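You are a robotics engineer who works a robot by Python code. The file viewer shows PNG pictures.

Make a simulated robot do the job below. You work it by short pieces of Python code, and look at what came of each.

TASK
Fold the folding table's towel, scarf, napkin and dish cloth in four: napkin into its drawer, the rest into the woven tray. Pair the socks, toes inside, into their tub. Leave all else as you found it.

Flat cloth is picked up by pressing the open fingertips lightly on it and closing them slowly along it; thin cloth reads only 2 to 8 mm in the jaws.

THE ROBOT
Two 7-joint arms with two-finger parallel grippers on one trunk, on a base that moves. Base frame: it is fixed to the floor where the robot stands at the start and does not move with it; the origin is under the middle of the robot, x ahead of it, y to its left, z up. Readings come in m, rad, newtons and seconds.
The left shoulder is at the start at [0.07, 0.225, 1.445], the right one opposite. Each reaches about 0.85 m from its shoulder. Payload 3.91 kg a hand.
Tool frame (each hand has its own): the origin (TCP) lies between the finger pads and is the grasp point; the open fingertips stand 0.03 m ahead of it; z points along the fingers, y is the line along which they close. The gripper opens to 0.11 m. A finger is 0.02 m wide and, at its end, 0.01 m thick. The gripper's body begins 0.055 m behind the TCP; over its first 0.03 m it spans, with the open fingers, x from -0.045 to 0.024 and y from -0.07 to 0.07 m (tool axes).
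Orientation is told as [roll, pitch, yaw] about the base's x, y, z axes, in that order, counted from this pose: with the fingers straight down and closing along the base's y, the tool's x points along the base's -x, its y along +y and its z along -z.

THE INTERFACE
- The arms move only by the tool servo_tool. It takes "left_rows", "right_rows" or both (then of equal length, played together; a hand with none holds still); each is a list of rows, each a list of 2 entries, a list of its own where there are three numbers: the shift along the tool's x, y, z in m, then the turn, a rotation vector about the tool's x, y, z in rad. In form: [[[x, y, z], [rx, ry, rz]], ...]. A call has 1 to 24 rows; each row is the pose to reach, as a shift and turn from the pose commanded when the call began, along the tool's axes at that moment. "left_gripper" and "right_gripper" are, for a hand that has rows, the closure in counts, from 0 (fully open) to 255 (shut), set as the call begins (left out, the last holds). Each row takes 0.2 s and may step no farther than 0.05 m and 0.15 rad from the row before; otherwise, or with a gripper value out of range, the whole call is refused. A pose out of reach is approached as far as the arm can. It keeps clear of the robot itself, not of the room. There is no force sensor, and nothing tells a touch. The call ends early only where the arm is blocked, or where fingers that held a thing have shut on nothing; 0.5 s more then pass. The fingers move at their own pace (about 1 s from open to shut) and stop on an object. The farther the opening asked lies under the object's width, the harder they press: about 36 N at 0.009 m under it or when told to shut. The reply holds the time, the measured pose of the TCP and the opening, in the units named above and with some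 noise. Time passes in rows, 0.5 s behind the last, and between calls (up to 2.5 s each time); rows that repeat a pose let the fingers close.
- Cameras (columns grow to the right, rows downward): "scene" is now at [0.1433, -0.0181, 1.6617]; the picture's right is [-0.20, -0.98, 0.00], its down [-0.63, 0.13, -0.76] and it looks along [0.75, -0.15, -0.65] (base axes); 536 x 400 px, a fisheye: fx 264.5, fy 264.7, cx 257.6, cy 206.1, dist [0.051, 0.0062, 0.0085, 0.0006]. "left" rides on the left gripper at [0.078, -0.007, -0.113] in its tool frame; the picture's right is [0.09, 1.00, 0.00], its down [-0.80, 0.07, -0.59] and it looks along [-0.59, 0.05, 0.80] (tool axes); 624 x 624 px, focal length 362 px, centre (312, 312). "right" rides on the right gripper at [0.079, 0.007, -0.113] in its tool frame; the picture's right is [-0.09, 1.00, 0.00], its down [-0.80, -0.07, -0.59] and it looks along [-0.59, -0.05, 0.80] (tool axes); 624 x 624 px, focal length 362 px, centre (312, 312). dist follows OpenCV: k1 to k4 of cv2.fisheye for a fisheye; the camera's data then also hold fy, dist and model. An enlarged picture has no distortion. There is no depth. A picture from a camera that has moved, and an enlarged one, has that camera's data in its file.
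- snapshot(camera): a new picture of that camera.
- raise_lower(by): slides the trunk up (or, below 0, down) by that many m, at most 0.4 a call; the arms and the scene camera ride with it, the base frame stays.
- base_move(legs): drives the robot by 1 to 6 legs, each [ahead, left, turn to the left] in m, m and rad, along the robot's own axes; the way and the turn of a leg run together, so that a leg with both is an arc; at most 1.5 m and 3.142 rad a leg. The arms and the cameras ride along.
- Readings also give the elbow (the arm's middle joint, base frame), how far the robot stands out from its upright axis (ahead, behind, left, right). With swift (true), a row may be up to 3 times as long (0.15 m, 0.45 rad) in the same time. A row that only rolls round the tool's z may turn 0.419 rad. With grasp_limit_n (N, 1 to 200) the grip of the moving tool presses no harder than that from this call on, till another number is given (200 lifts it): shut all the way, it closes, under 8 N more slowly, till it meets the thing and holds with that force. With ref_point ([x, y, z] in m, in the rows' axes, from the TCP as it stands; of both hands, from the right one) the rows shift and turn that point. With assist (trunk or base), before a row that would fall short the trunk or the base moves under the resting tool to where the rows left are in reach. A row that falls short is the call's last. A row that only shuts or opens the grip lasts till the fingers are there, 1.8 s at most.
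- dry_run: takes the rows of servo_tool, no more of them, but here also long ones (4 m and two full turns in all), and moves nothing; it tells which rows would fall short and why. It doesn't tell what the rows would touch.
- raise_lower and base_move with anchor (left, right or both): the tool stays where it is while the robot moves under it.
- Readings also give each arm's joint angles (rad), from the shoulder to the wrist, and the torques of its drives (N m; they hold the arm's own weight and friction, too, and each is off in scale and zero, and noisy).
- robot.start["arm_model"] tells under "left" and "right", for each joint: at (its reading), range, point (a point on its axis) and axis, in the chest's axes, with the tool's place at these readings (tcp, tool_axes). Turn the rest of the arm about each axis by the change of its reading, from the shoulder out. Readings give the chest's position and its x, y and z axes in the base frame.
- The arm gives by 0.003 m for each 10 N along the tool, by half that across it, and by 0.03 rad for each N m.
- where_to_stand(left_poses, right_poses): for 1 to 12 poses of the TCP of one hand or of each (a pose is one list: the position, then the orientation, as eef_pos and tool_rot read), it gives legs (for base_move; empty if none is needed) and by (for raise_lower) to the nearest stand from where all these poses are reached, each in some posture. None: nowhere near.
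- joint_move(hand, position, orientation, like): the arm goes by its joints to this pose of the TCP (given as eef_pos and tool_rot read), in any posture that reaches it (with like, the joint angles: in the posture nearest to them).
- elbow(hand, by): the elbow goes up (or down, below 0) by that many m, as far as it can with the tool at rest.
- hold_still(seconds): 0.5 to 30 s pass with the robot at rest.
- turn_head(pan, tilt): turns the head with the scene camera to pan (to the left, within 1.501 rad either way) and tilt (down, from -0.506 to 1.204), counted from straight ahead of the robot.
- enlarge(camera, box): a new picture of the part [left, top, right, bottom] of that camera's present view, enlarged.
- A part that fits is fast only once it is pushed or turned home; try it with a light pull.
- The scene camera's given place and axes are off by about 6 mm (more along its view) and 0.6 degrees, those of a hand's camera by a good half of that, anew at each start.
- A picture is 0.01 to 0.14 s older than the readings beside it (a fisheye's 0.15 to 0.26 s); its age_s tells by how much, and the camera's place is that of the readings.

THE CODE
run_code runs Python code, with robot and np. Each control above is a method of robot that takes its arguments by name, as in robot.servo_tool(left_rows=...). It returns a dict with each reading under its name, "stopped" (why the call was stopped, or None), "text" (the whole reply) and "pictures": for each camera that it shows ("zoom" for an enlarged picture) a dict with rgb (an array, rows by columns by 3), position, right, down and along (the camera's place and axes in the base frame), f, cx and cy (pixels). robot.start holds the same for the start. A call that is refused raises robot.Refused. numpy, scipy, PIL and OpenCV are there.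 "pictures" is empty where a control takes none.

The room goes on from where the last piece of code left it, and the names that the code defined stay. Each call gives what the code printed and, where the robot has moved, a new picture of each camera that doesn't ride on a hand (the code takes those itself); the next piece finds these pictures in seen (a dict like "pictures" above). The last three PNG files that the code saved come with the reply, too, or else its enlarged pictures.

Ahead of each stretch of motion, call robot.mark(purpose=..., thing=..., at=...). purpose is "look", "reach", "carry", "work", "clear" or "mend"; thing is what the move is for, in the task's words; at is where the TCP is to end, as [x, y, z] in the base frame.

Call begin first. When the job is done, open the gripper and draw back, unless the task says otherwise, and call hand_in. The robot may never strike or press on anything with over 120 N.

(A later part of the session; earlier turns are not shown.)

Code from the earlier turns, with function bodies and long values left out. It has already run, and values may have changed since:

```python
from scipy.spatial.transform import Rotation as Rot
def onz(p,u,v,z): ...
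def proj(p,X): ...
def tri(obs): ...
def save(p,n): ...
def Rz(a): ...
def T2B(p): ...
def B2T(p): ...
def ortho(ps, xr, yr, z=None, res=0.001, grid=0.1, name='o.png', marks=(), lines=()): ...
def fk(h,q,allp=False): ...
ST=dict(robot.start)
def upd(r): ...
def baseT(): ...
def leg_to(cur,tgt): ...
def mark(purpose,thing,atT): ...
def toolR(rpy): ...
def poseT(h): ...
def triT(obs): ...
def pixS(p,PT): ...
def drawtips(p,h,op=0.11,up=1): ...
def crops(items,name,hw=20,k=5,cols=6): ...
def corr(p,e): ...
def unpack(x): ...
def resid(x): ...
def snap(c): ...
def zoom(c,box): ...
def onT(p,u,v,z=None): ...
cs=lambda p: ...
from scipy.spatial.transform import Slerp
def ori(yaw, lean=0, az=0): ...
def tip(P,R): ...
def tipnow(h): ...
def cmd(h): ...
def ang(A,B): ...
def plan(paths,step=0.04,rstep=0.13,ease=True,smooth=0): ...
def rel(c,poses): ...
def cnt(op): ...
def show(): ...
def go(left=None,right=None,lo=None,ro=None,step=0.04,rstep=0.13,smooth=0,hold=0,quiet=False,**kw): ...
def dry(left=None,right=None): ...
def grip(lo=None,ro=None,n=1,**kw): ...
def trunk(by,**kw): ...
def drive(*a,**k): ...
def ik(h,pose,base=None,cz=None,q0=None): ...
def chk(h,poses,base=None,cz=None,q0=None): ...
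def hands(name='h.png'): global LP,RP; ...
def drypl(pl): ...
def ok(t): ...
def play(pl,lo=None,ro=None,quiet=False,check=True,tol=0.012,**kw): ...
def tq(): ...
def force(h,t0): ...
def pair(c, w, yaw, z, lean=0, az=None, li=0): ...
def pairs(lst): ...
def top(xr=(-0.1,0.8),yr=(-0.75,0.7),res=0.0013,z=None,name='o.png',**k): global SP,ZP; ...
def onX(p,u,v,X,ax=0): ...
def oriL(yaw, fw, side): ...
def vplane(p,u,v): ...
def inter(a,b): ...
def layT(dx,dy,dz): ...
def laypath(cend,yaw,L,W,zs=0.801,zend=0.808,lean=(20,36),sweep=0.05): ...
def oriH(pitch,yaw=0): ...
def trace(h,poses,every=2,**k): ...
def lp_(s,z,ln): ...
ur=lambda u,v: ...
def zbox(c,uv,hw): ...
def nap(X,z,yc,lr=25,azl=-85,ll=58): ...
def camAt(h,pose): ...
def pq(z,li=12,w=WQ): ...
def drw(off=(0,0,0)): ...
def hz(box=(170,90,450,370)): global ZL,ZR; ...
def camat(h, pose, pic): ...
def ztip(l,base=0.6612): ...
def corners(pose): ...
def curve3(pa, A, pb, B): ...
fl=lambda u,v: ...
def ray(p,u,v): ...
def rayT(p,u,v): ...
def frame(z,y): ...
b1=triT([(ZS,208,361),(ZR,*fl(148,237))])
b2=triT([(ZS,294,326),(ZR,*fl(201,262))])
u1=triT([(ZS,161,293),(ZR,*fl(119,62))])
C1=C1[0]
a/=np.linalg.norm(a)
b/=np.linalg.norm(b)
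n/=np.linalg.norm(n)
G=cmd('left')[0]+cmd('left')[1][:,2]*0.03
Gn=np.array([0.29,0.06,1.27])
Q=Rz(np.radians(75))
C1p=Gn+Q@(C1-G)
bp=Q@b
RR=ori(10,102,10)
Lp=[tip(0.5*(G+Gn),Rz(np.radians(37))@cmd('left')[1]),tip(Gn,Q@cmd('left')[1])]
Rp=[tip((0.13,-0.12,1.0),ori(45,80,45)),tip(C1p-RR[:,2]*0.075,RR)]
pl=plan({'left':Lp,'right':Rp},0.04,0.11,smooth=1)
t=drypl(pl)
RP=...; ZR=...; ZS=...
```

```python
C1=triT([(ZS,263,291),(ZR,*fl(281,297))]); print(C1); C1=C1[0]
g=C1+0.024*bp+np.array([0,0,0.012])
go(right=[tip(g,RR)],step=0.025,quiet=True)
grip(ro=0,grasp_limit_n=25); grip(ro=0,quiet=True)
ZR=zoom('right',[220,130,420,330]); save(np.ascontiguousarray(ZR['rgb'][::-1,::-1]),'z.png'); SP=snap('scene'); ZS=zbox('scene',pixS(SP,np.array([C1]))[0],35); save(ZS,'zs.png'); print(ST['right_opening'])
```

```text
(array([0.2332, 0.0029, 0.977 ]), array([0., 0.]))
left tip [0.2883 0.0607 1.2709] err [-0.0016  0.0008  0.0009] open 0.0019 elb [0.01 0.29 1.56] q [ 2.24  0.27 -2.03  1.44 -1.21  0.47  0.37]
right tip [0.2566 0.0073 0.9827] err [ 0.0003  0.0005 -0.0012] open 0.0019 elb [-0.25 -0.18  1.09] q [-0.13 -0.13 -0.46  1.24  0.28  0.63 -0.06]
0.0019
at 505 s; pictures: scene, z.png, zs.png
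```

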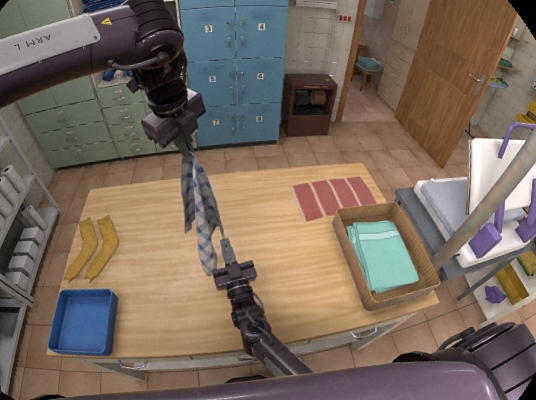

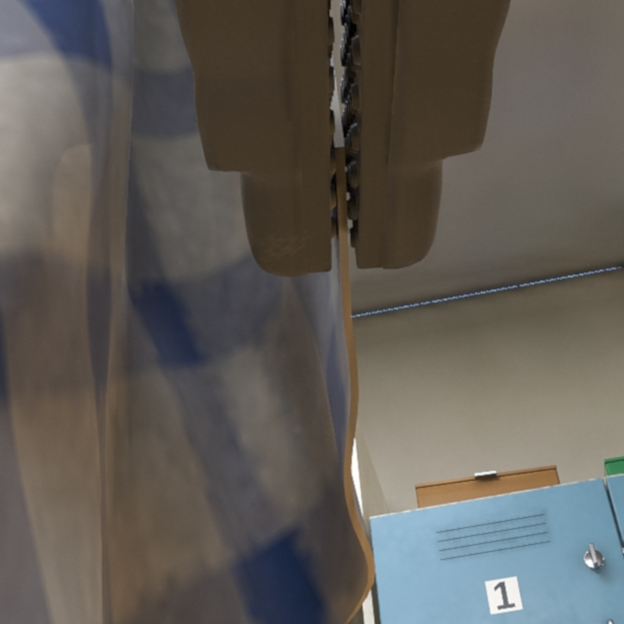

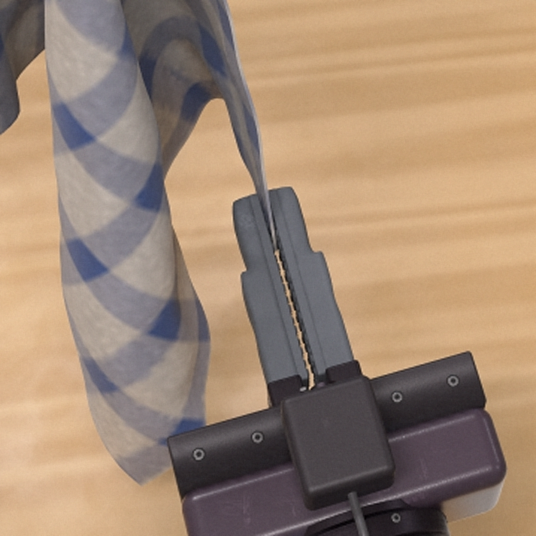

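```python
def inl(y,z,side=0,xn=-0.033,W=0.288,lin=(14,8)):
    # left far, right near; side: fingers tipped toward +Y
    Rx=Rot.from_rotvec([np.radians(side),0,0]).as_matrix()
    return tip((xn+W,y,z),Rx@ori(-180,lin[0],180)),tip((xn,y,z),Rx@ori(0,lin[1],0))
seq=[(-0.12,1.12,0),(-0.05,1.05,-10),(0.07,0.95,-15),(0.0,0.90,5),(-0.10,0.815,25)]
for base,cz in(((-0.30,-0.006,0.01),1.30),((-0.34,-0.04,0.0),1.27)):
    print(base,cz)
    chk('left',[inl(*s)[0] for s in seq],base,cz)
    chk('right',[inl(*s)[1] for s in seq],base,cz,q0=[1.8,0.5,-1.9,2.0,-1.1,-0.2,2.5])
print({k:v for k,v in ST.items() if 'out' in k or 'stand' in k})
```

```text
(-0.3, -0.006, 0.01) 1.3
left [ 0.262 -0.12   1.149] err 0.0357 [ 2.13 -0.38 -2.55  0.86 -0.5   1.33  0.17] elbow [0.01 0.1  1.43]
left [ 0.262 -0.045  1.079] err 0.0000 [ 2.03 -0.19 -2.55  1.02 -0.48  1.17  0.02] elbow [0.04 0.15 1.42]
left [0.262 0.078 0.978] err 0.0000 [ 1.87  0.12 -2.55  1.16 -0.54  0.94 -0.3 ] elbow [0.06 0.25 1.37]
left [ 0.262 -0.003  0.929] err 0.0120 [ 1.51 -0.38 -2.55  0.46 -1.21  0.94 -0.63] elbow [0.04 0.1  1.27]
left [ 0.262 -0.112  0.841] err 0.1030 [ 0.77 -0.38 -0.6   0.58 -0.28 -1.61 -2.18] elbow [-0.03  0.1   1.12]
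right [-0.037 -0.12   1.15 ] err 0.0972 [ 2.09  0.94 -1.6   2.49 -1.45  0.52  2.98] elbow [-0.06 -0.46  1.4 ]
right [-0.037 -0.045  1.079] err 0.1413 [ 1.82  0.49 -1.67  2.24 -1.45  0.26  2.98] elbow [ 0.04 -0.35  1.37]
right [-0.037  0.078  0.979] err 0.1380 [ 1.68 -0.36 -1.93  1.44 -1.45  0.31  2.98] elbow [ 0.04 -0.1   1.32]
right [-0.037 -0.003  0.93 ] err 0.0532 [ 0.83  0.51 -1.41  2.18 -1.45 -0.78  2.98] elbow [-0.02 -0.36  1.12]
right [-0.037 -0.113  0.842] err 0.0000 [ 0.6   1.13 -1.54  2.21 -0.51 -0.54  2.12] elbow [-0.14 -0.49  1.18]
(-0.34, -0.04, 0.0) 1.27
left [ 0.262 -0.12   1.149] err 0.0504 [ 2.09 -0.37 -2.55  0.71 -0.87  1.35 -0.22] elbow [-0.02  0.07  1.39]
left [ 0.262 -0.045  1.079] err 0.0034 [ 1.92 -0.24 -2.55  0.68 -0.98  1.31 -0.49] elbow [0.01 0.1  1.35]
left [0.262 0.078 0.978] err 0.0000 [ 1.8   0.11 -2.48  0.89 -0.86  1.06 -0.63] elbow [0.03 0.21 1.32]
left [ 0.262 -0.003  0.929] err 0.0264 [ 1.57 -0.3  -2.55  0.46 -1.22  0.95 -0.72] elbow [0.01 0.09 1.25]
left [ 0.262 -0.112  0.841] err 0.1396 [ 1.47 -0.38 -2.4   0.57 -1.11  0.53 -0.42] elbow [0.   0.06 1.23]
right [-0.037 -0.12   1.15 ] err 0.0866 [ 2.19  0.7  -1.63  2.29 -1.45  0.57  2.98] elbow [-0.07 -0.44  1.41]
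right [-0.037 -0.045  1.079] err 0.1183 [ 2.06  0.16 -1.77  1.94 -1.45  0.49  2.98] elbow [-0.   -0.29  1.41]
right [-0.037  0.078  0.979] err 0.1087 [ 1.76 -0.38 -1.88  1.37 -1.45  0.33  2.98] elbow [-0.   -0.14  1.32]
right [-0.037 -0.003  0.93 ] err 0.0609 [ 1.04  0.38 -1.44  2.03 -1.45 -0.57  2.98] elbow [-0.02 -0.36  1.13]
right [-0.037 -0.113  0.842] err 0.0000 [ 0.8   0.98 -1.55  2.18 -0.72 -0.54  2.37] elbow [-0.14 -0.5   1.14]
{'stands out': [0.62, 0.26, 0.37, 0.29], 'right hand out of reach, approached as far as the arm can': 'row 1', "left joints allow a turn about the tool's z of": [3.665, -2.618], "right joints allow a turn about the tool's z of": [0.0, -3.84]}
at 505 s; pictures: none, as the robot has not moved
```

```python
def sbs(x,z,fw=0,yc=0.0,W=0.286,lin=(22,12),dz=0):
    Ry=Rot.from_rotvec([0,-np.radians(fw),0]).as_matrix()
    return tip((x,yc+W/2,z+dz),Ry@ori(-90,lin[0],-90)),tip((x,yc-W/2,z),Ry@ori(90,lin[1],90))
a,b=sbs(0.13,1.15,20)
Lp=[tip((0.23,0.10,1.23),ori(-112,22,-45)),a]; Rp=[tip((0.20,-0.085,1.05),ori(45,68,38)),b]
pl=plan({'left':Lp,'right':Rp},0.04,0.12,smooth=1); t=drypl(pl); print(len(pl['left']),t)
print(np.round([np.linalg.norm((p[0]+p[1][:,2]*.03)-(q[0]+q[1][:,2]*.03)) for p,q in zip(pl['left'],pl['right'])],3))
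trace('right',pl['right'],3)
```

```text
17 every row is in reach
[0.285 0.276 0.267 0.261 0.258 0.257 0.257 0.254 0.25  0.249 0.249 0.251 0.256 0.262 0.27  0.279 0.286]
1 0.000 [-0.16 -0.08 -0.47  1.34  0.26  0.53 -0.07] [-0.26 -0.2   1.09] [ 0.04 -0.05  0.95]
4 0.000 [-0.27  0.24 -0.43  1.8   0.03  0.01  0.  ] [-0.29 -0.29  1.1 ] [ 0.03 -0.14  1.04]
7 0.000 [-0.25  0.55 -0.25  2.07 -0.38 -0.33  0.36] [-0.27 -0.38  1.14] [ 0.04 -0.21  1.13]
10 0.000 [-0.07  0.75 -0.21  2.21 -0.79 -0.52  0.6 ] [-0.22 -0.43  1.17] [ 0.05 -0.22  1.21]
13 0.000 [ 0.34  0.83 -0.33  2.26 -1.35 -0.55  0.94] [-0.14 -0.45  1.2 ] [ 0.05 -0.21  1.28]
16 0.000 [ 1.25  1.02 -1.12  2.29 -1.45 -0.27  1.2 ] [-0.06 -0.47  1.34] [ 0.06 -0.19  1.34]
17 0.000 [ 1.42  1.02 -1.27  2.3  -1.45 -0.21  1.22] [-0.05 -0.47  1.37] [ 0.06 -0.19  1.35]
at 505 s; pictures: scene
```

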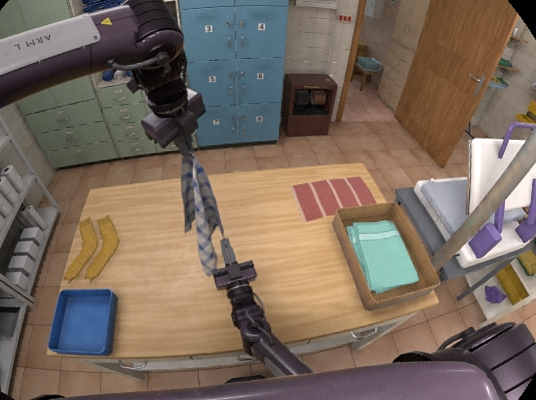

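```python
a,b=sbs(0.13,1.15,15,W=0.28)
pl=plan({'left':[Lp[0],a],'right':[Rp[0],b]},0.04,0.12,smooth=1)
mark('work','check cloth',b[0])
play(pl)
hands(); ZS=zoom('scene',[120,130,340,330]); save(ZS,'zs.png')
```

```text
left tip [0.1282 0.1406 1.1508] err [-0.0018  0.0007  0.0008] open 0.0019 elb [-0.1   0.49  1.44] q [ 2.02  1.14 -1.98  2.28 -0.99  0.08  1.1 ]
right tip [ 0.1306 -0.1399  1.149 ] err [ 0.0006  0.     -0.0009] open 0.0019 elb [-0.05 -0.47  1.38] q [ 1.48  1.   -1.31  2.25 -1.46 -0.1   1.21]
at 510 s; pictures: scene, h.png, zs.png
```

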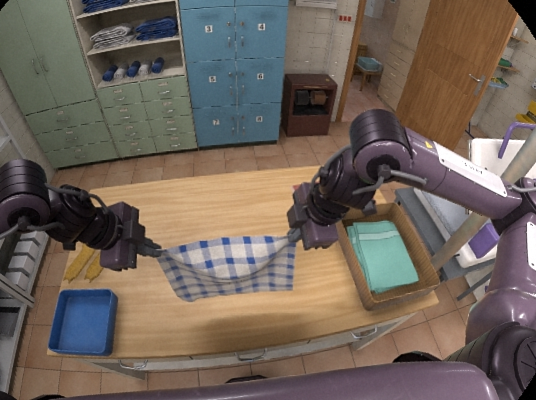

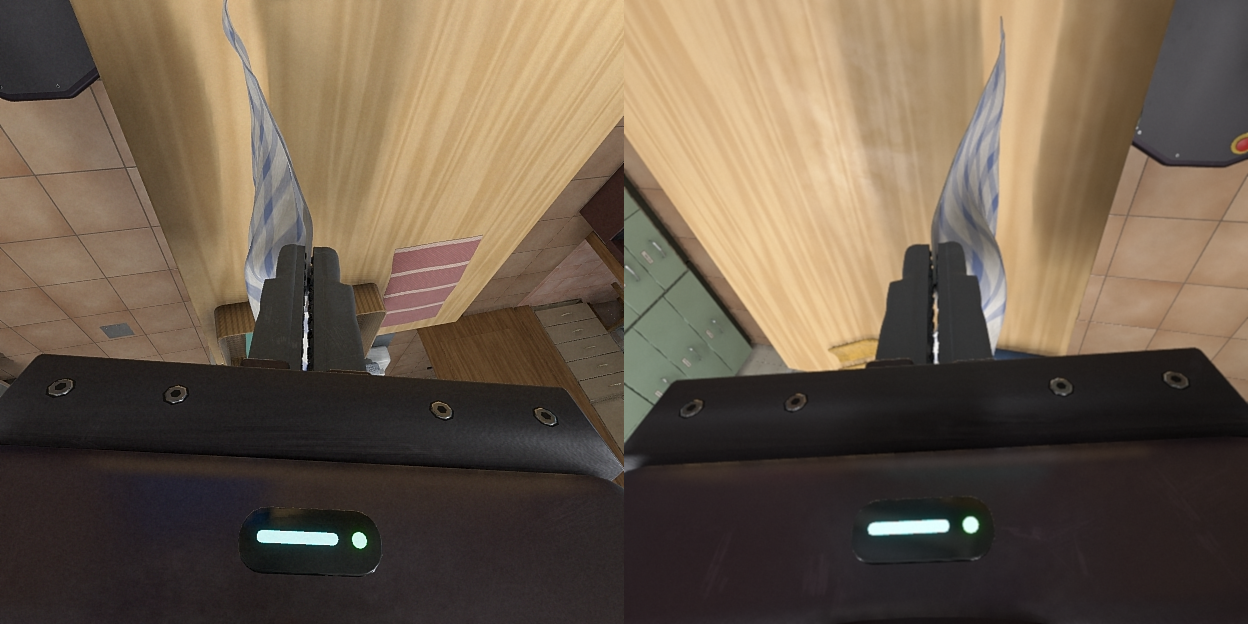

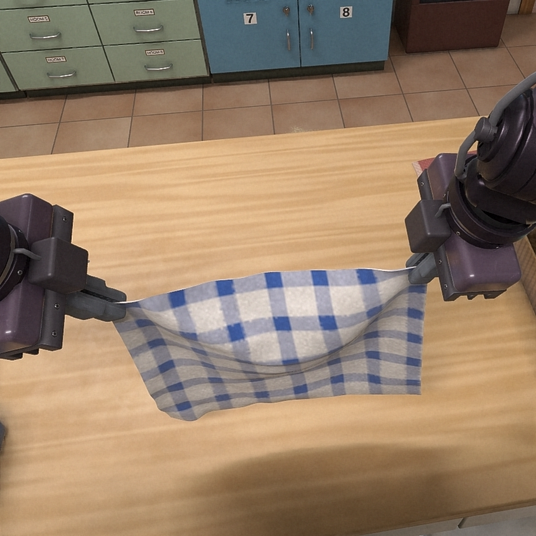

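```python
print('lower right',triT([(ZS,421,394),(RP,377,17)]))
ZS2=zoom('scene',[150,230,230,310]); save(ZS2,'zs.png')
Z1=zoom('left',[180,0,330,150]); save(Z1,'z1.png')
ortho([ZS],(0.0,0.25),(-0.2,0.2),z=1.15,res=0.0005,grid=0.02)
```

```text
lower right (array([ 0.1344, -0.1776,  0.8532]), array([0.008, 0.008]))
at 512 s; pictures: zs.png, z1.png, o.png
```

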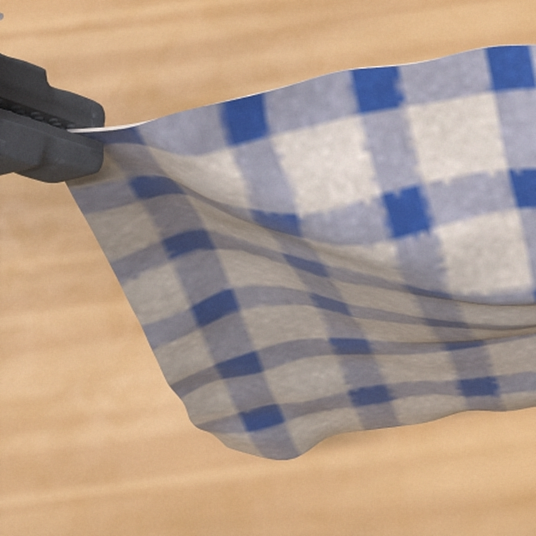

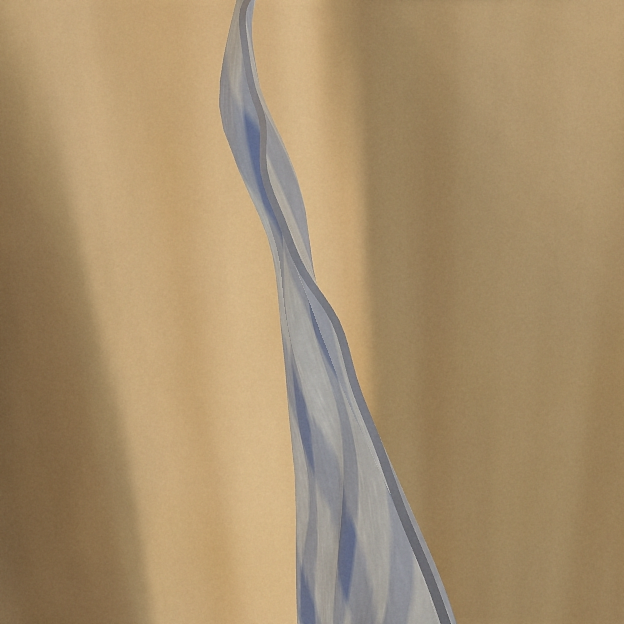

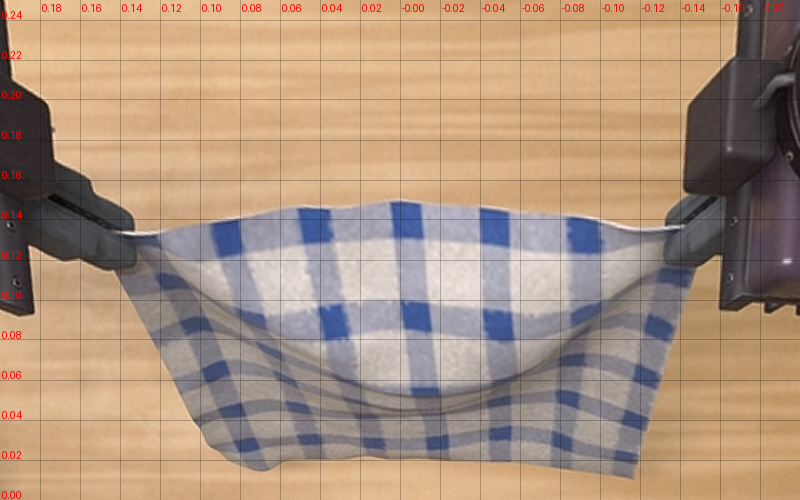

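```python
mark('work','check cloth',(-0.03,-0.14,1.18))
drive([-0.46,0.0,0.0]); show()
W=0.291
def SB(lst,**k):
    a=[sbs(*x,W=W,**k) for x in lst]; return {'left':[p[0] for p in a],'right':[p[1] for p in a]}
pl=plan(SB([(-0.035,1.09,8),(-0.025,1.066,5),(0.04,1.058,3),(0.09,1.018,3),(0.14,0.962,5)]),0.025,0.1,smooth=1); t=drypl(pl); print(len(pl['left']),t)
```

```text
legs [[-0.16   0.006 -0.011]] base [-0.4591  0.0057  0.0035]
left tip [-0.0331  0.1426  1.1519] err [0. 0. 0.] open 0.0019 elb [-0.26  0.49  1.45] q [ 2.02  1.14 -1.98  2.28 -0.99  0.08  1.1 ]
right tip [-0.033 -0.138  1.15 ] err [0. 0. 0.] open 0.0019 elb [-0.21 -0.46  1.38] q [ 1.48  1.   -1.31  2.25 -1.46 -0.1   1.21]
13 every row is in reach
at 514 s; pictures: scene
```

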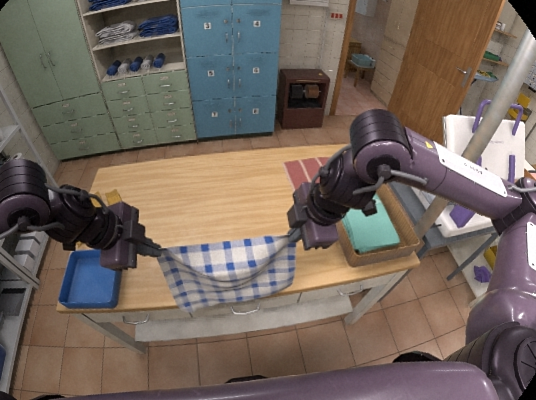

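```python
pl=plan(SB([(-0.048,1.11,10),(-0.035,1.066,5),(0.04,1.058,3),(0.09,1.018,3),(0.14,0.962,5)]),0.025,0.1,smooth=1)
mark('work','check cloth',(0.14,-0.15,0.99))
play(pl)
top((-0.1,0.25),(-0.25,0.25),res=0.0006,grid=0.02); hands()
```

```text
left tip [0.1424 0.1449 0.9614] err [ 0.0024 -0.0005 -0.0006] open 0.0019 elb [-0.12  0.36  1.38] q [ 1.56  0.52 -2.13  1.21 -0.69  0.4   0.81]
right tip [ 0.1416 -0.1452  0.961 ] err [ 0.0016  0.0002 -0.001 ] open 0.0019 elb [-0.12 -0.35  1.34] q [ 1.39  0.51 -1.75  1.14 -1.06  0.08  0.63]
at 518 s; pictures: scene, o.png, h.png
```

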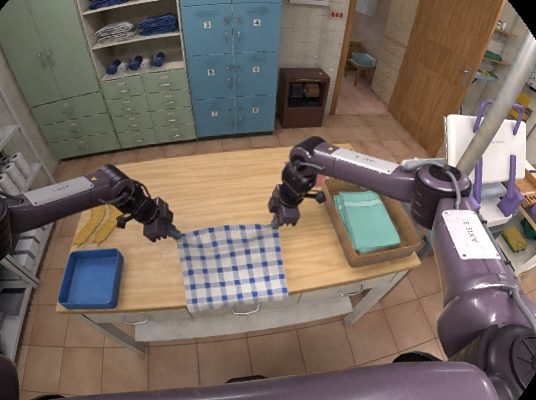

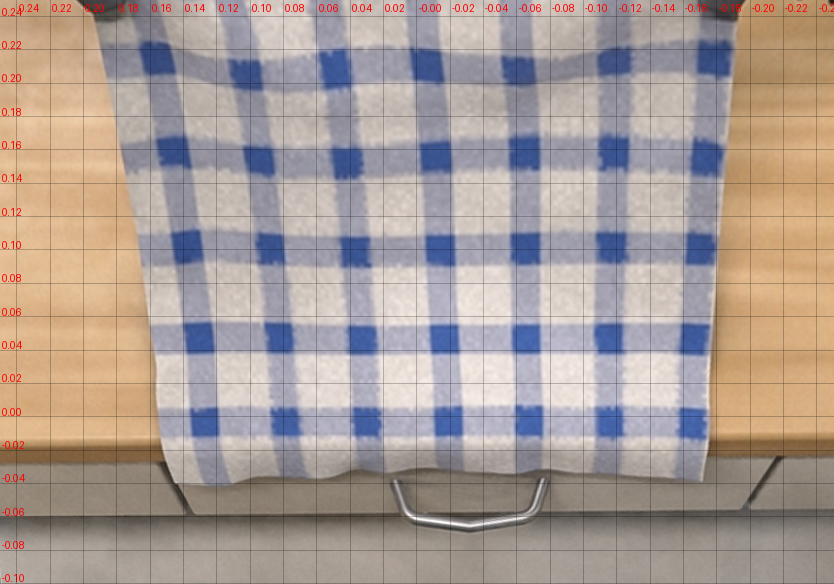

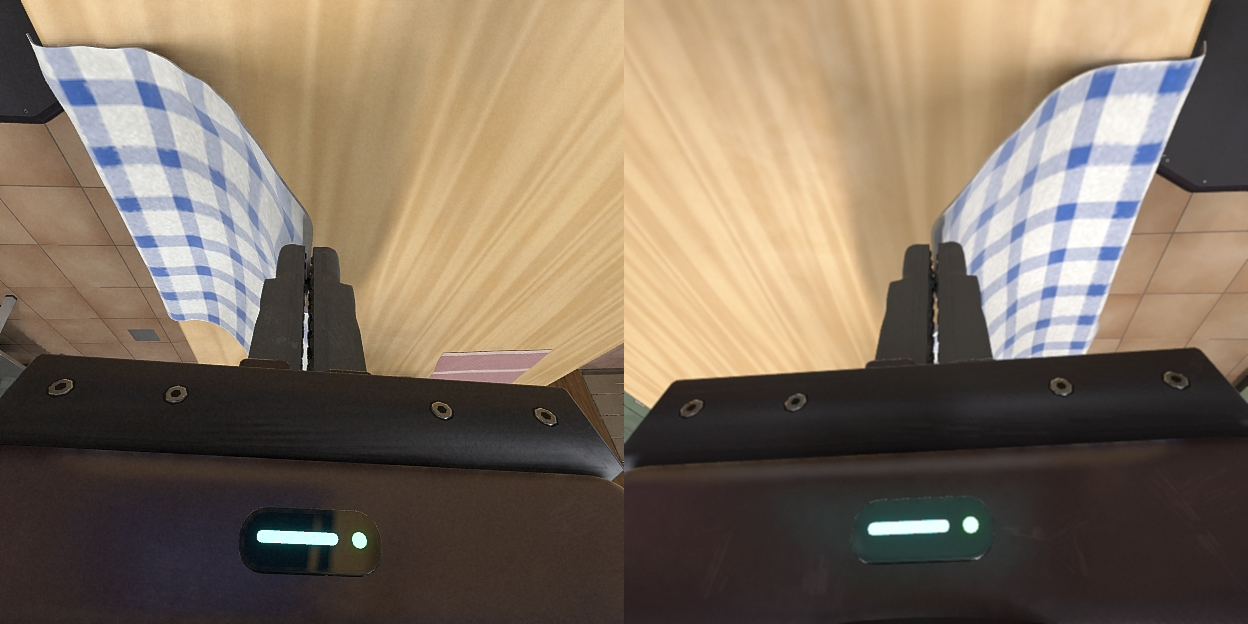

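```python
ZR=zoom('right',[520,10,610,100]); ZS=zbox('scene',pixS(SP,np.array([[-0.02,-0.17,0.79]]))[0],18); ZL=zoom('left',[5,10,95,100])
save(np.hstack([ZL['rgb'],ZR['rgb']]),'z.png'); save(ZS,'zs.png')
```

```text
at 518 s; pictures: z.png, zs.png
```

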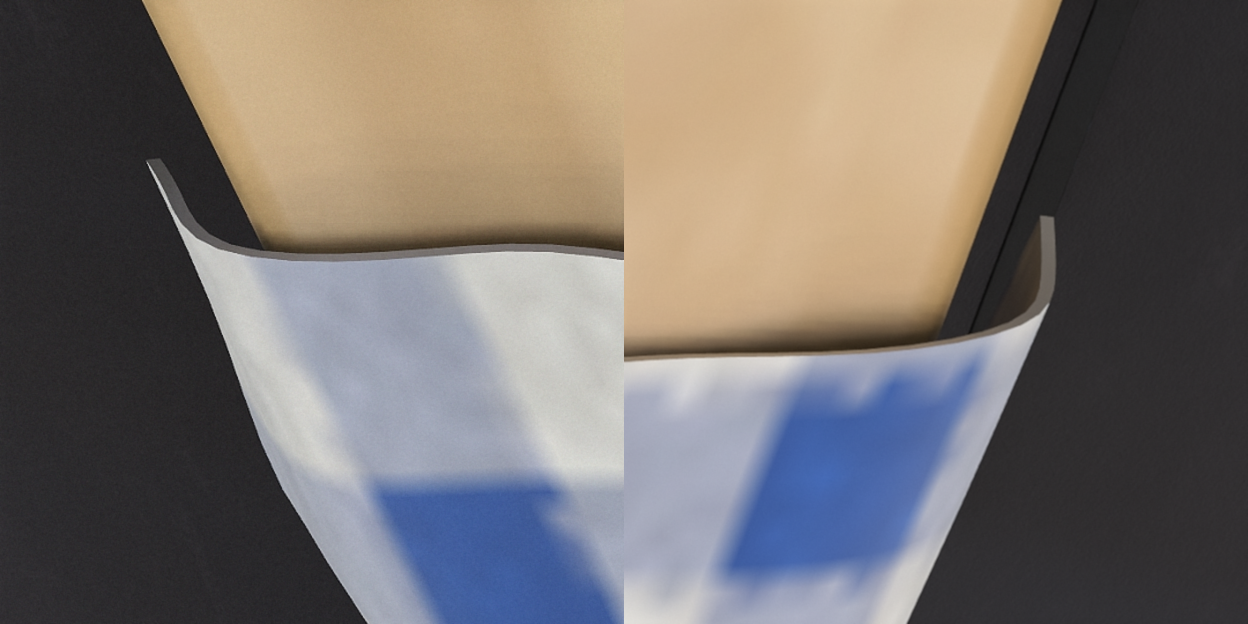

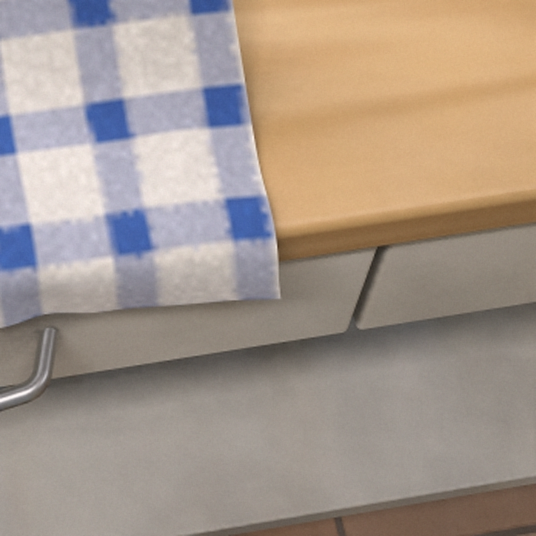

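```python
print('corner R',triT([(ZS,281,298),(ZR,1047-624,217)]))
print('edge R',[np.round(onT(ZR,u-624,v,z),4) for u,v,z in[(1060,2,0.796),(940,335,0.796),(1040,2,0.7997)]])
print('edge L',[np.round(onT(ZL,u,v,z),4) for u,v,z in[(143,2,0.796),(265,248,0.796)]])
print('left corner',[np.round(onT(ZL,153,160,z),4) for z in(0.78,0.79)])
```

```text
corner R (array([-0.0289, -0.1756,  0.7734]), array([0.0012, 0.0012]))
edge R [array([-0.0113, -0.1957,  0.796 ]), array([-0.0117, -0.1716,  0.796 ]), array([-0.008 , -0.1965,  0.7997])]
edge L [array([-0.0151,  0.1704,  0.796 ]), array([-0.0148,  0.1525,  0.796 ])]
left corner [array([-0.0296,  0.152 ,  0.78  ]), array([-0.024 ,  0.1563,  0.79  ])]
at 518 s; pictures: none, as the robot has not moved
```

```python
W=0.296
pl=plan(SB([(0.145,0.935,8),(0.09,0.918,16),(0.035,0.885,26),(-0.008,0.845,35),(-0.024,0.815,40)],yc=-0.013),0.022,0.1,smooth=1); t=drypl(pl); print(len(pl['left']),t)
mark('work','check cloth',(-0.043,-0.166,0.838))
play(pl)
top((-0.1,0.2),(-0.25,0.25),res=0.0006,grid=0.02); hands()
```

```text
13 every row is in reach
left tip [-0.0228  0.1343  0.8143] err [ 0.0012 -0.0005 -0.0007] open 0.0019 elb [-0.22  0.43  1.25] q [ 0.91  0.8  -2.17  1.63  0.4  -0.42  0.13]
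right tip [-0.0231 -0.1617  0.814 ] err [ 0.001  -0.0007 -0.001 ] open 0.0019 elb [-0.23 -0.43  1.25] q [ 0.88  0.84 -2.12  1.69  0.37 -0.61  0.09]
at 521 s; pictures: scene, o.png, h.png
```

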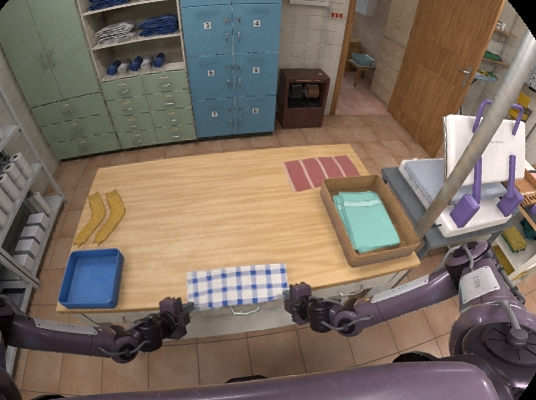

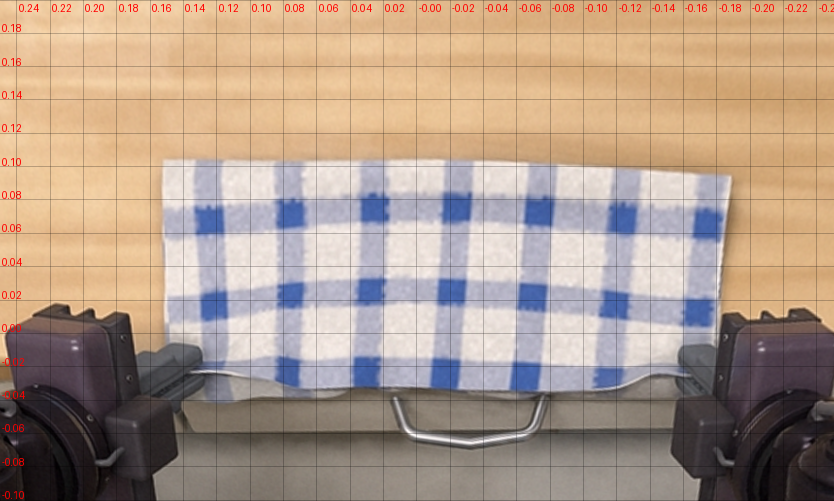

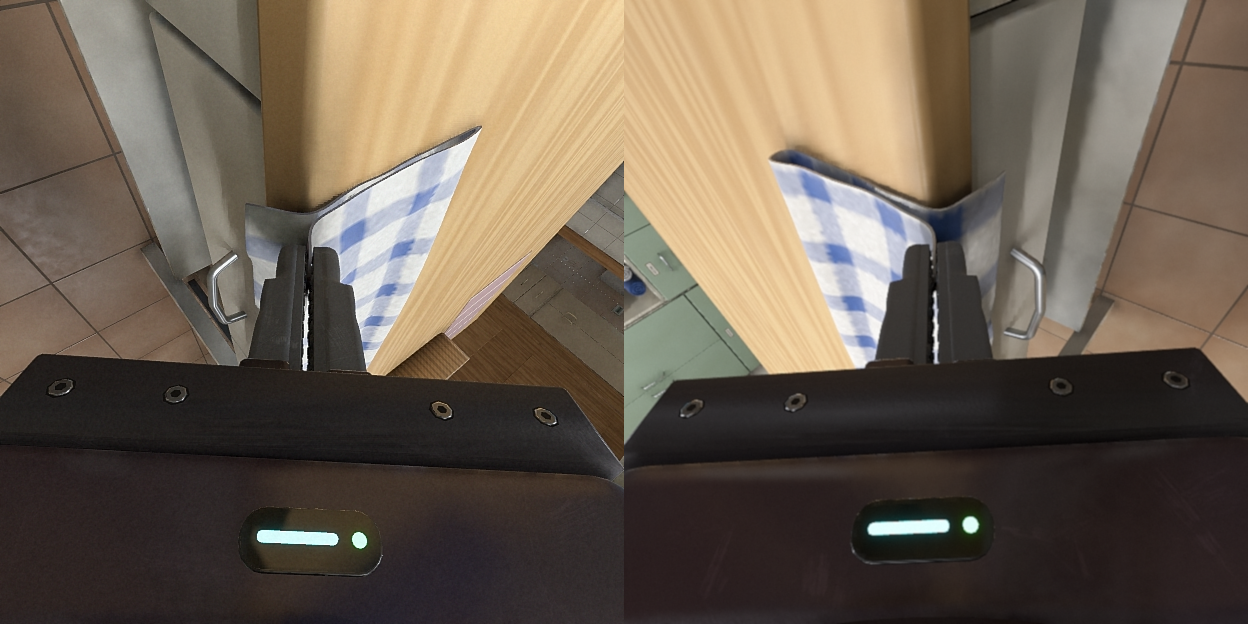

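```python
mark('clear','check cloth',(-0.09,-0.2,0.83))
l0=cmd('left'); r0=cmd('right')
go(left=(l0[0]+[-0.003,0,0],l0[1]),right=(r0[0]+[-0.003,0,0],r0[1]),lo=0.022,ro=0.022,hold=2,quiet=True)
u=np.array([np.cos(np.radians(38)),0,np.sin(np.radians(38))]); nrm=np.array([-u[2],0,u[0]])
zf=(u+[0,1,0])/np.sqrt(2)
RG=frame(zf,nrm); 
if RG[1,0]>0: RG=frame(zf,-nrm)
print(np.round(RG,2)); print(np.round(r0[1],2), np.degrees(ang(RG,r0[1])))
cor=np.array([-0.029,-0.1756,0.773])
pre=tip(cor-zf*0.06+nrm*0.012,RG); chk('right',[pre]); print(np.round(corners(pre),3), pre[0]+RG@[0.079,0,-0.113])
```

```text
[[ 0.56  0.62  0.56]
 [-0.71 -0.    0.71]
 [ 0.44 -0.79  0.44]]
[[ 0.13 -0.77  0.63]
 [-0.98  0.    0.21]
 [-0.16 -0.64 -0.75]] 92.78454660025191
right [-0.087 -0.239  0.743] err 0.1157 [ 0.19  0.26 -0.76  0.12  0.    1.68 -1.71] elbow [-0.32 -0.28  1.11]
[[-0.099 -0.246  0.645]
 [-0.061 -0.295  0.675]
 [-0.116 -0.268  0.632]
 [-0.077 -0.316  0.662]
 [-0.185 -0.246  0.755]
 [-0.147 -0.295  0.785]
 [-0.202 -0.268  0.742]
 [-0.164 -0.316  0.772]] [-0.1055 -0.375   0.7285]
at 522 s; pictures: scene
```

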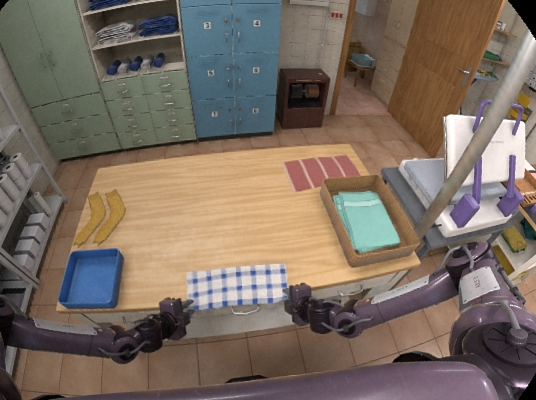

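```python
zf=np.array([0.604,0.72,0.342]); zf/=np.linalg.norm(zf); nrm=np.array([-0.49,0,0.87]); nrm/=np.linalg.norm(nrm)
RG=frame(zf,-nrm); OG=0.036
preT=cor-zf*0.055+nrm*(OG/2-0.004); up=np.array([0,0,0.14])
l0=cmd('left'); r0=cmd('right')
def slerp(a,b,t): return Slerp([0,1],Rot.from_matrix([a,b]))(t).as_matrix()
Lp=[(l0[0]+[-0.04,0.005,0.004],l0[1]),tip((-0.08,0.15,0.95),ori(-85,45,-50)),tip((-0.05,0.12,1.09),ori(-75,55,-70))]
Rp=[(r0[0]+[-0.04,-0.005,0.004],r0[1]),tip((-0.085,-0.20,0.87),slerp(r0[1],RG,0.5)),tip(preT+up,RG)]
pl=plan({'left':Lp,'right':Rp},0.04,0.13,smooth=1); t=drypl(pl); print(len(pl['left']),t)
print(np.round(corners(tip(preT,RG))[:,0].max(),3), np.round(tip(preT,RG)[0]+RG@[0.079,0,-0.113],3))
if ok(t):
    mark('reach','check cloth',tip(preT,RG)[0])
    play(pl,ro=OG,lo=0.04,quiet=True); trunk(-0.14); show()
    hands(); ZR=zoom('right',[170,90,470,390]); save(ZR,'z.png')
```

```text
14 every row is in reach
-0.071 [-0.106 -0.373  0.745]
chest z 1.2505
left tip [-0.0484  0.1187  0.9501] err [0. 0. 0.] open 0.0398 elb [-0.33  0.52  1.23] q [ 1.36  1.43 -1.84  2.22 -0.36  0.2   0.94]
right tip [-0.0677 -0.2158  0.766 ] err [0. 0. 0.] open 0.036 elb [-0.37 -0.31  0.96] q [ 0.02  0.34 -0.64  0.54  1.13  1.68 -0.49]
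at 528 s; pictures: scene, h.png, z.png
```

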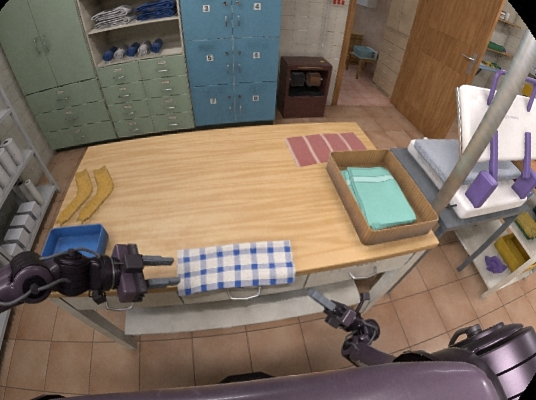

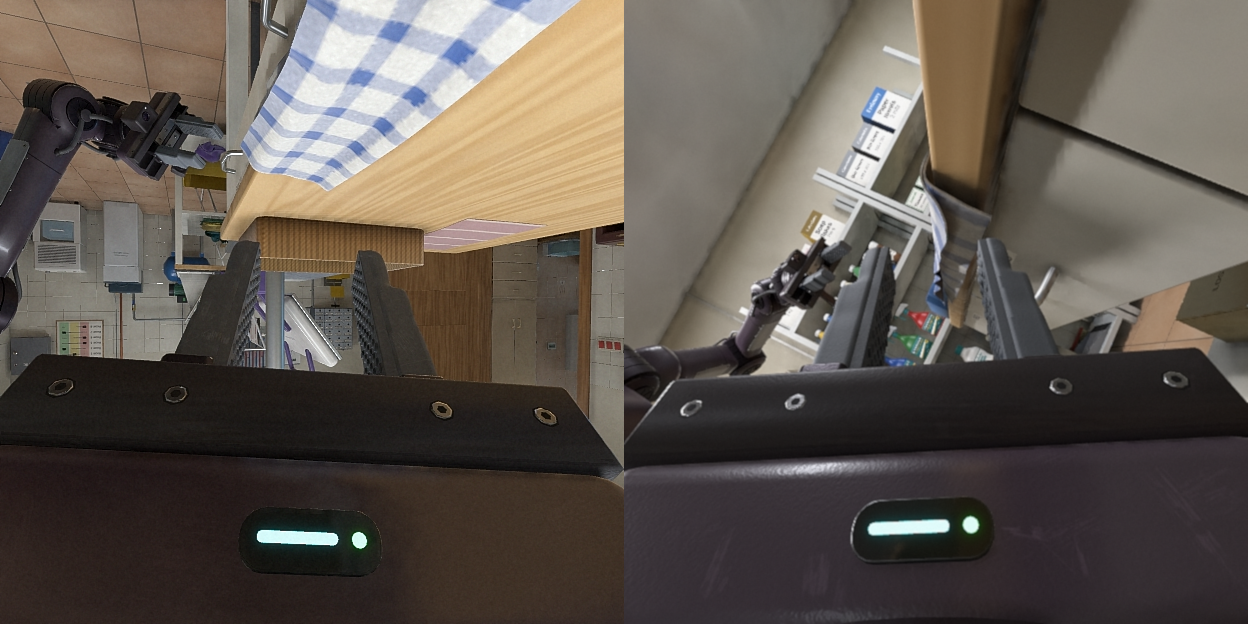

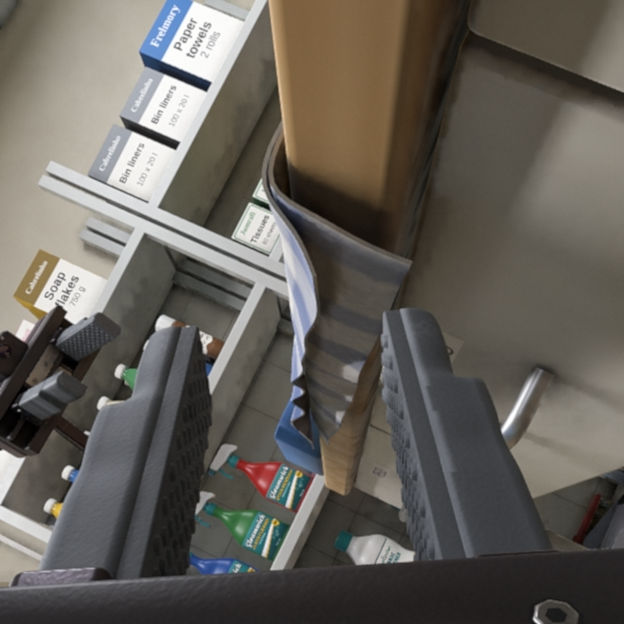

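```python
SP=snap('scene'); ZS=zbox('scene',pixS(SP,np.array([[-0.02,-0.17,0.79]]))[0],14); save(ZS,'zs.png')
ZR=zoom('right',[270,140,390,260]); ZL=zoom('left',[220,110,300,190]); save(np.hstack([ZL['rgb'],ZR['rgb']]),'z.png')
```

```text
at 528 s; pictures: zs.png, z.png
```

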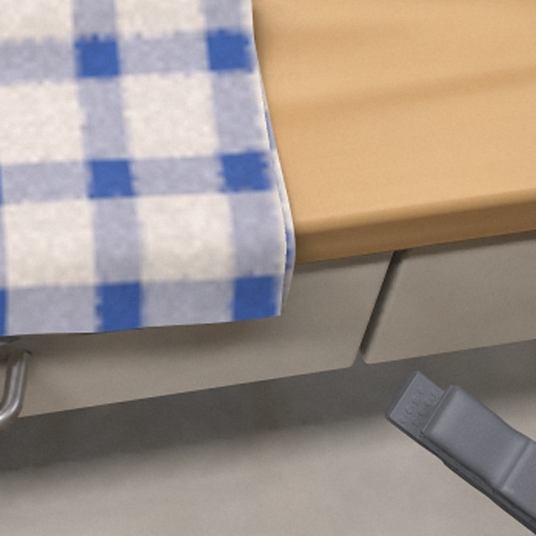

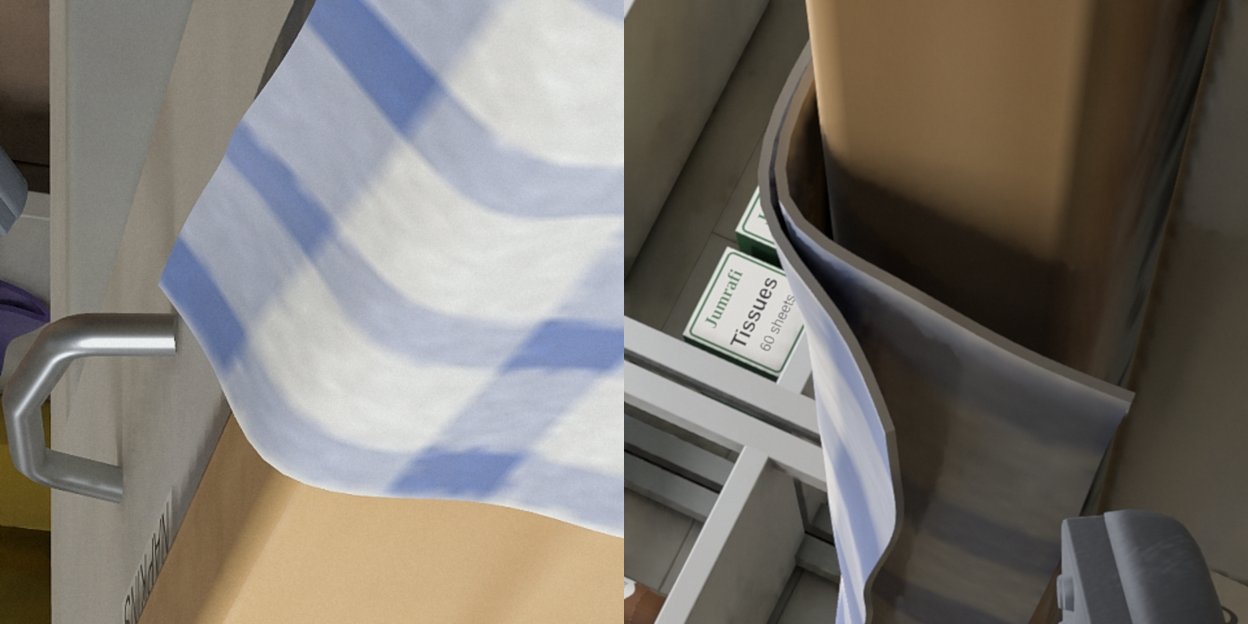

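```python
print('top corner',triT([(ZS,281,316),(ZL,160,284)]),triT([(ZS,281,316),(ZR,890-624,432)]))
def onY(p,u,v,y):
    o,d=rayT(p,u,v); return o+d*(y-o[1])/d[1]
for nm,uv in[('low corner',(1132,398)),('low mid',(960,320)),('low bend',(810,240)),('low bend2',(782,170)),('table top edge',(825,200)),('table low edge',(1062,330))]:
    print(nm,[np.round(onY(ZR,uv[0]-624,uv[1],y),4) for y in(-0.176,-0.170)])
print('side edge',triT([(ZS,294,250),(ZR,810-624,240)]))
```

```text
top corner (array([-0.0336, -0.1736,  0.7772]), array([0.0007, 0.0007])) (array([-0.0345, -0.1734,  0.7773]), array([0.0002, 0.0002]))
low corner [array([-0.0212, -0.176 ,  0.7545]), array([-0.0188, -0.17  ,  0.755 ])]
low mid [array([-0.0208, -0.176 ,  0.7753]), array([-0.0184, -0.17  ,  0.7764])]
low bend [array([-0.0192, -0.176 ,  0.7944]), array([-0.0168, -0.17  ,  0.7961])]
low bend2 [array([-0.0131, -0.176 ,  0.8008]), array([-0.0104, -0.17  ,  0.8027])]
table top edge [array([-0.0143, -0.176 ,  0.7949]), array([-0.0117, -0.17  ,  0.7966])]
table low edge [array([-0.0173, -0.176 ,  0.7646]), array([-0.0148, -0.17  ,  0.7655])]
side edge (array([-0.0192, -0.1795,  0.7943]), array([0.0016, 0.0016]))
at 528 s; pictures: none, as the robot has not moved
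```

```python
def LF(F,o): return tip(np.array(F)+nrm*o/2,RG)
mark('reach','check cloth',LF((-0.027,-0.152,0.799),0.03)[0])
go(right=[LF((-0.059,-0.216,0.746),0.065)],ro=0.065,hold=2,quiet=True,grasp_limit_n=200)
go(right=[LF((-0.04,-0.195,0.742),0.065),LF((-0.0145,-0.165,0.751),0.065)],step=0.015)
Z1=zoom('right',[240,120,480,360])
go(right=[LF((-0.017,-0.164,0.759),0.065),LF((-0.026,-0.162,0.768),0.065),LF((-0.030,-0.160,0.780),0.065)],step=0.008)
Z2=zoom('right',[240,120,480,360]); save(np.hstack([Z1['rgb'],Z2['rgb']]),'z.png')
```

```text
left tip [-0.0484  0.1191  0.9491] err [0. 0. 0.] open 0.0398 elb [-0.33  0.52  1.23] q [ 1.36  1.43 -1.84  2.22 -0.36  0.2   0.94]
right tip [-0.0302 -0.1649  0.7793] err [0.0003 0.     0.    ] open 0.065 elb [-0.35 -0.31  0.97] q [ 0.11  0.36 -0.94  0.6   1.23  1.39 -0.47]
left tip [-0.0485  0.1188  0.9492] err [0. 0. 0.] open 0.0398 elb [-0.33  0.52  1.23] q [ 1.36  1.43 -1.84  2.21 -0.36  0.2   0.94]
right tip [-0.0453 -0.1604  0.8078] err [ 0.0006 -0.0004 -0.0005] open 0.065 elb [-0.36 -0.37  0.99] q [ 0.07  0.59 -1.14  0.97  1.17  1.13 -0.64]
at 533 s; pictures: scene, z.png
```

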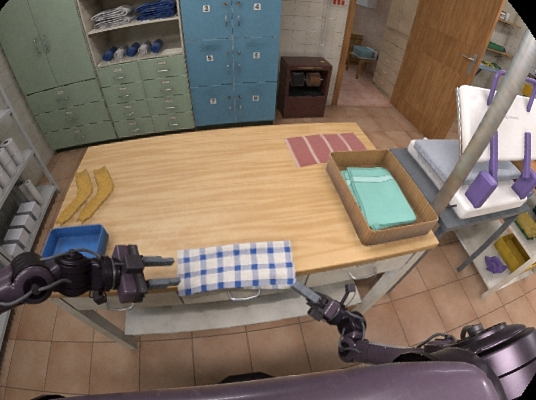

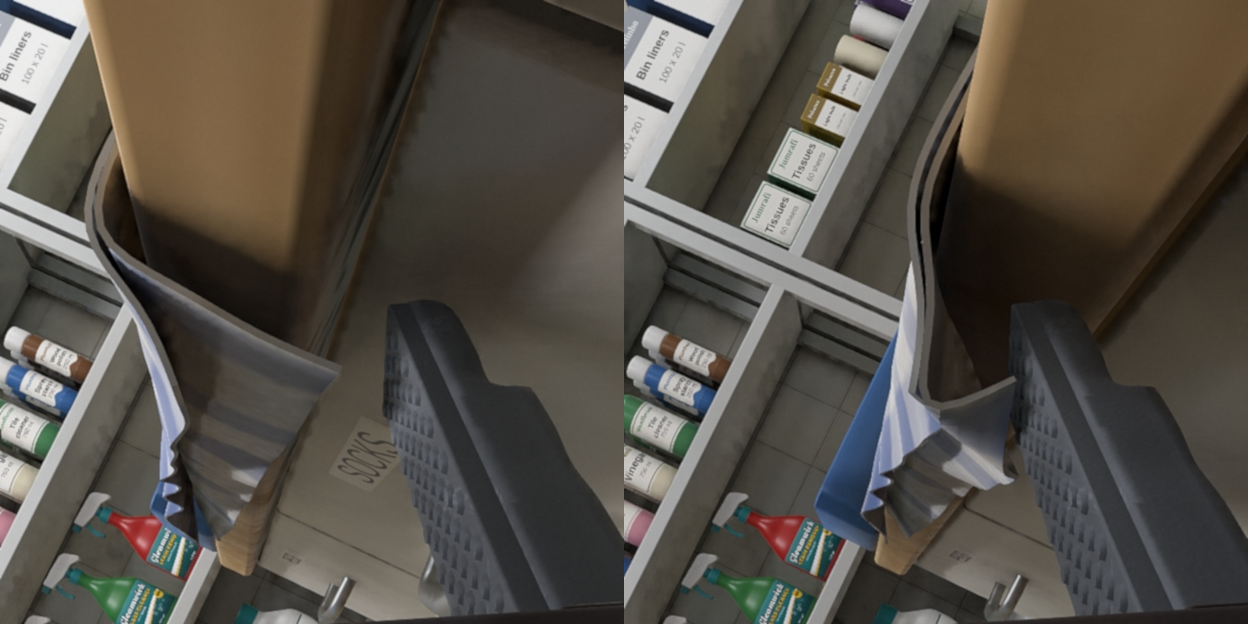

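```python
go(right=[LF((-0.040,-0.160,0.777),0.065),LF((-0.049,-0.160,0.780),0.065)],step=0.008)
Z2=zoom('right',[240,120,480,360]); SP=snap('scene'); ZS=zbox('scene',pixS(SP,np.array([[-0.03,-0.17,0.79]]))[0],14); save(ZS,'zs.png'); save(Z2,'z.png')
```

```text
left tip [-0.0484  0.1188  0.9495] err [0. 0. 0.] open 0.0398 elb [-0.33  0.52  1.23] q [ 1.36  1.43 -1.84  2.21 -0.36  0.2   0.94]
right tip [-0.0645 -0.1607  0.8076] err [ 0.0005 -0.0007 -0.0007] open 0.065 elb [-0.37 -0.38  1.  ] q [ 0.03  0.62 -1.16  1.01  1.2   1.12 -0.65]
at 534 s; pictures: scene, zs.png, z.png
```

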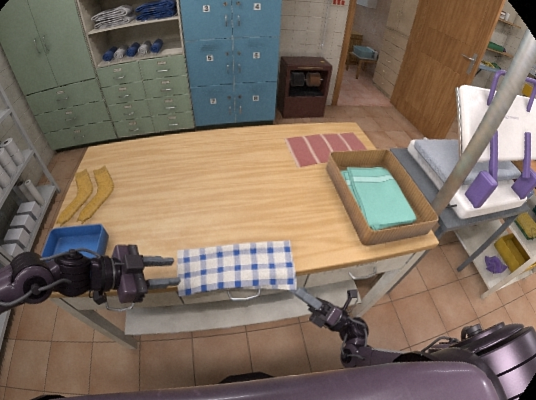

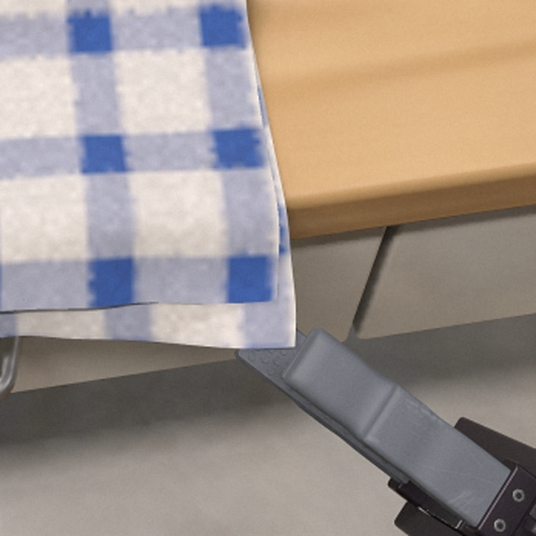

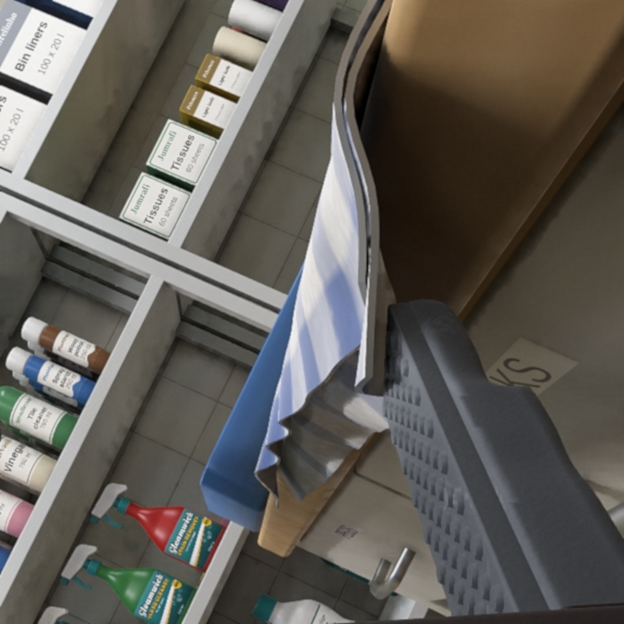

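```python
go(right=[LF((-0.029,-0.154,0.7905),0.065)],step=0.008)
Z2=zoom('right',[240,120,480,360]); SP=snap('scene'); ZS=zbox('scene',pixS(SP,np.array([[-0.03,-0.17,0.79]]))[0],14); save(ZS,'zs.png'); save(Z2,'z.png')
```

```text
left tip [-0.0484  0.1187  0.9495] err [0. 0. 0.] open 0.0398 elb [-0.33  0.52  1.23] q [ 1.36  1.43 -1.84  2.21 -0.36  0.2   0.94]
right tip [-0.0446 -0.1541  0.8183] err [ 0.0004 -0.0002 -0.0005] open 0.065 elb [-0.36 -0.39  1.  ] q [ 0.09  0.64 -1.21  1.05  1.16  1.06 -0.68]
at 535 s; pictures: scene, zs.png, z.png
```

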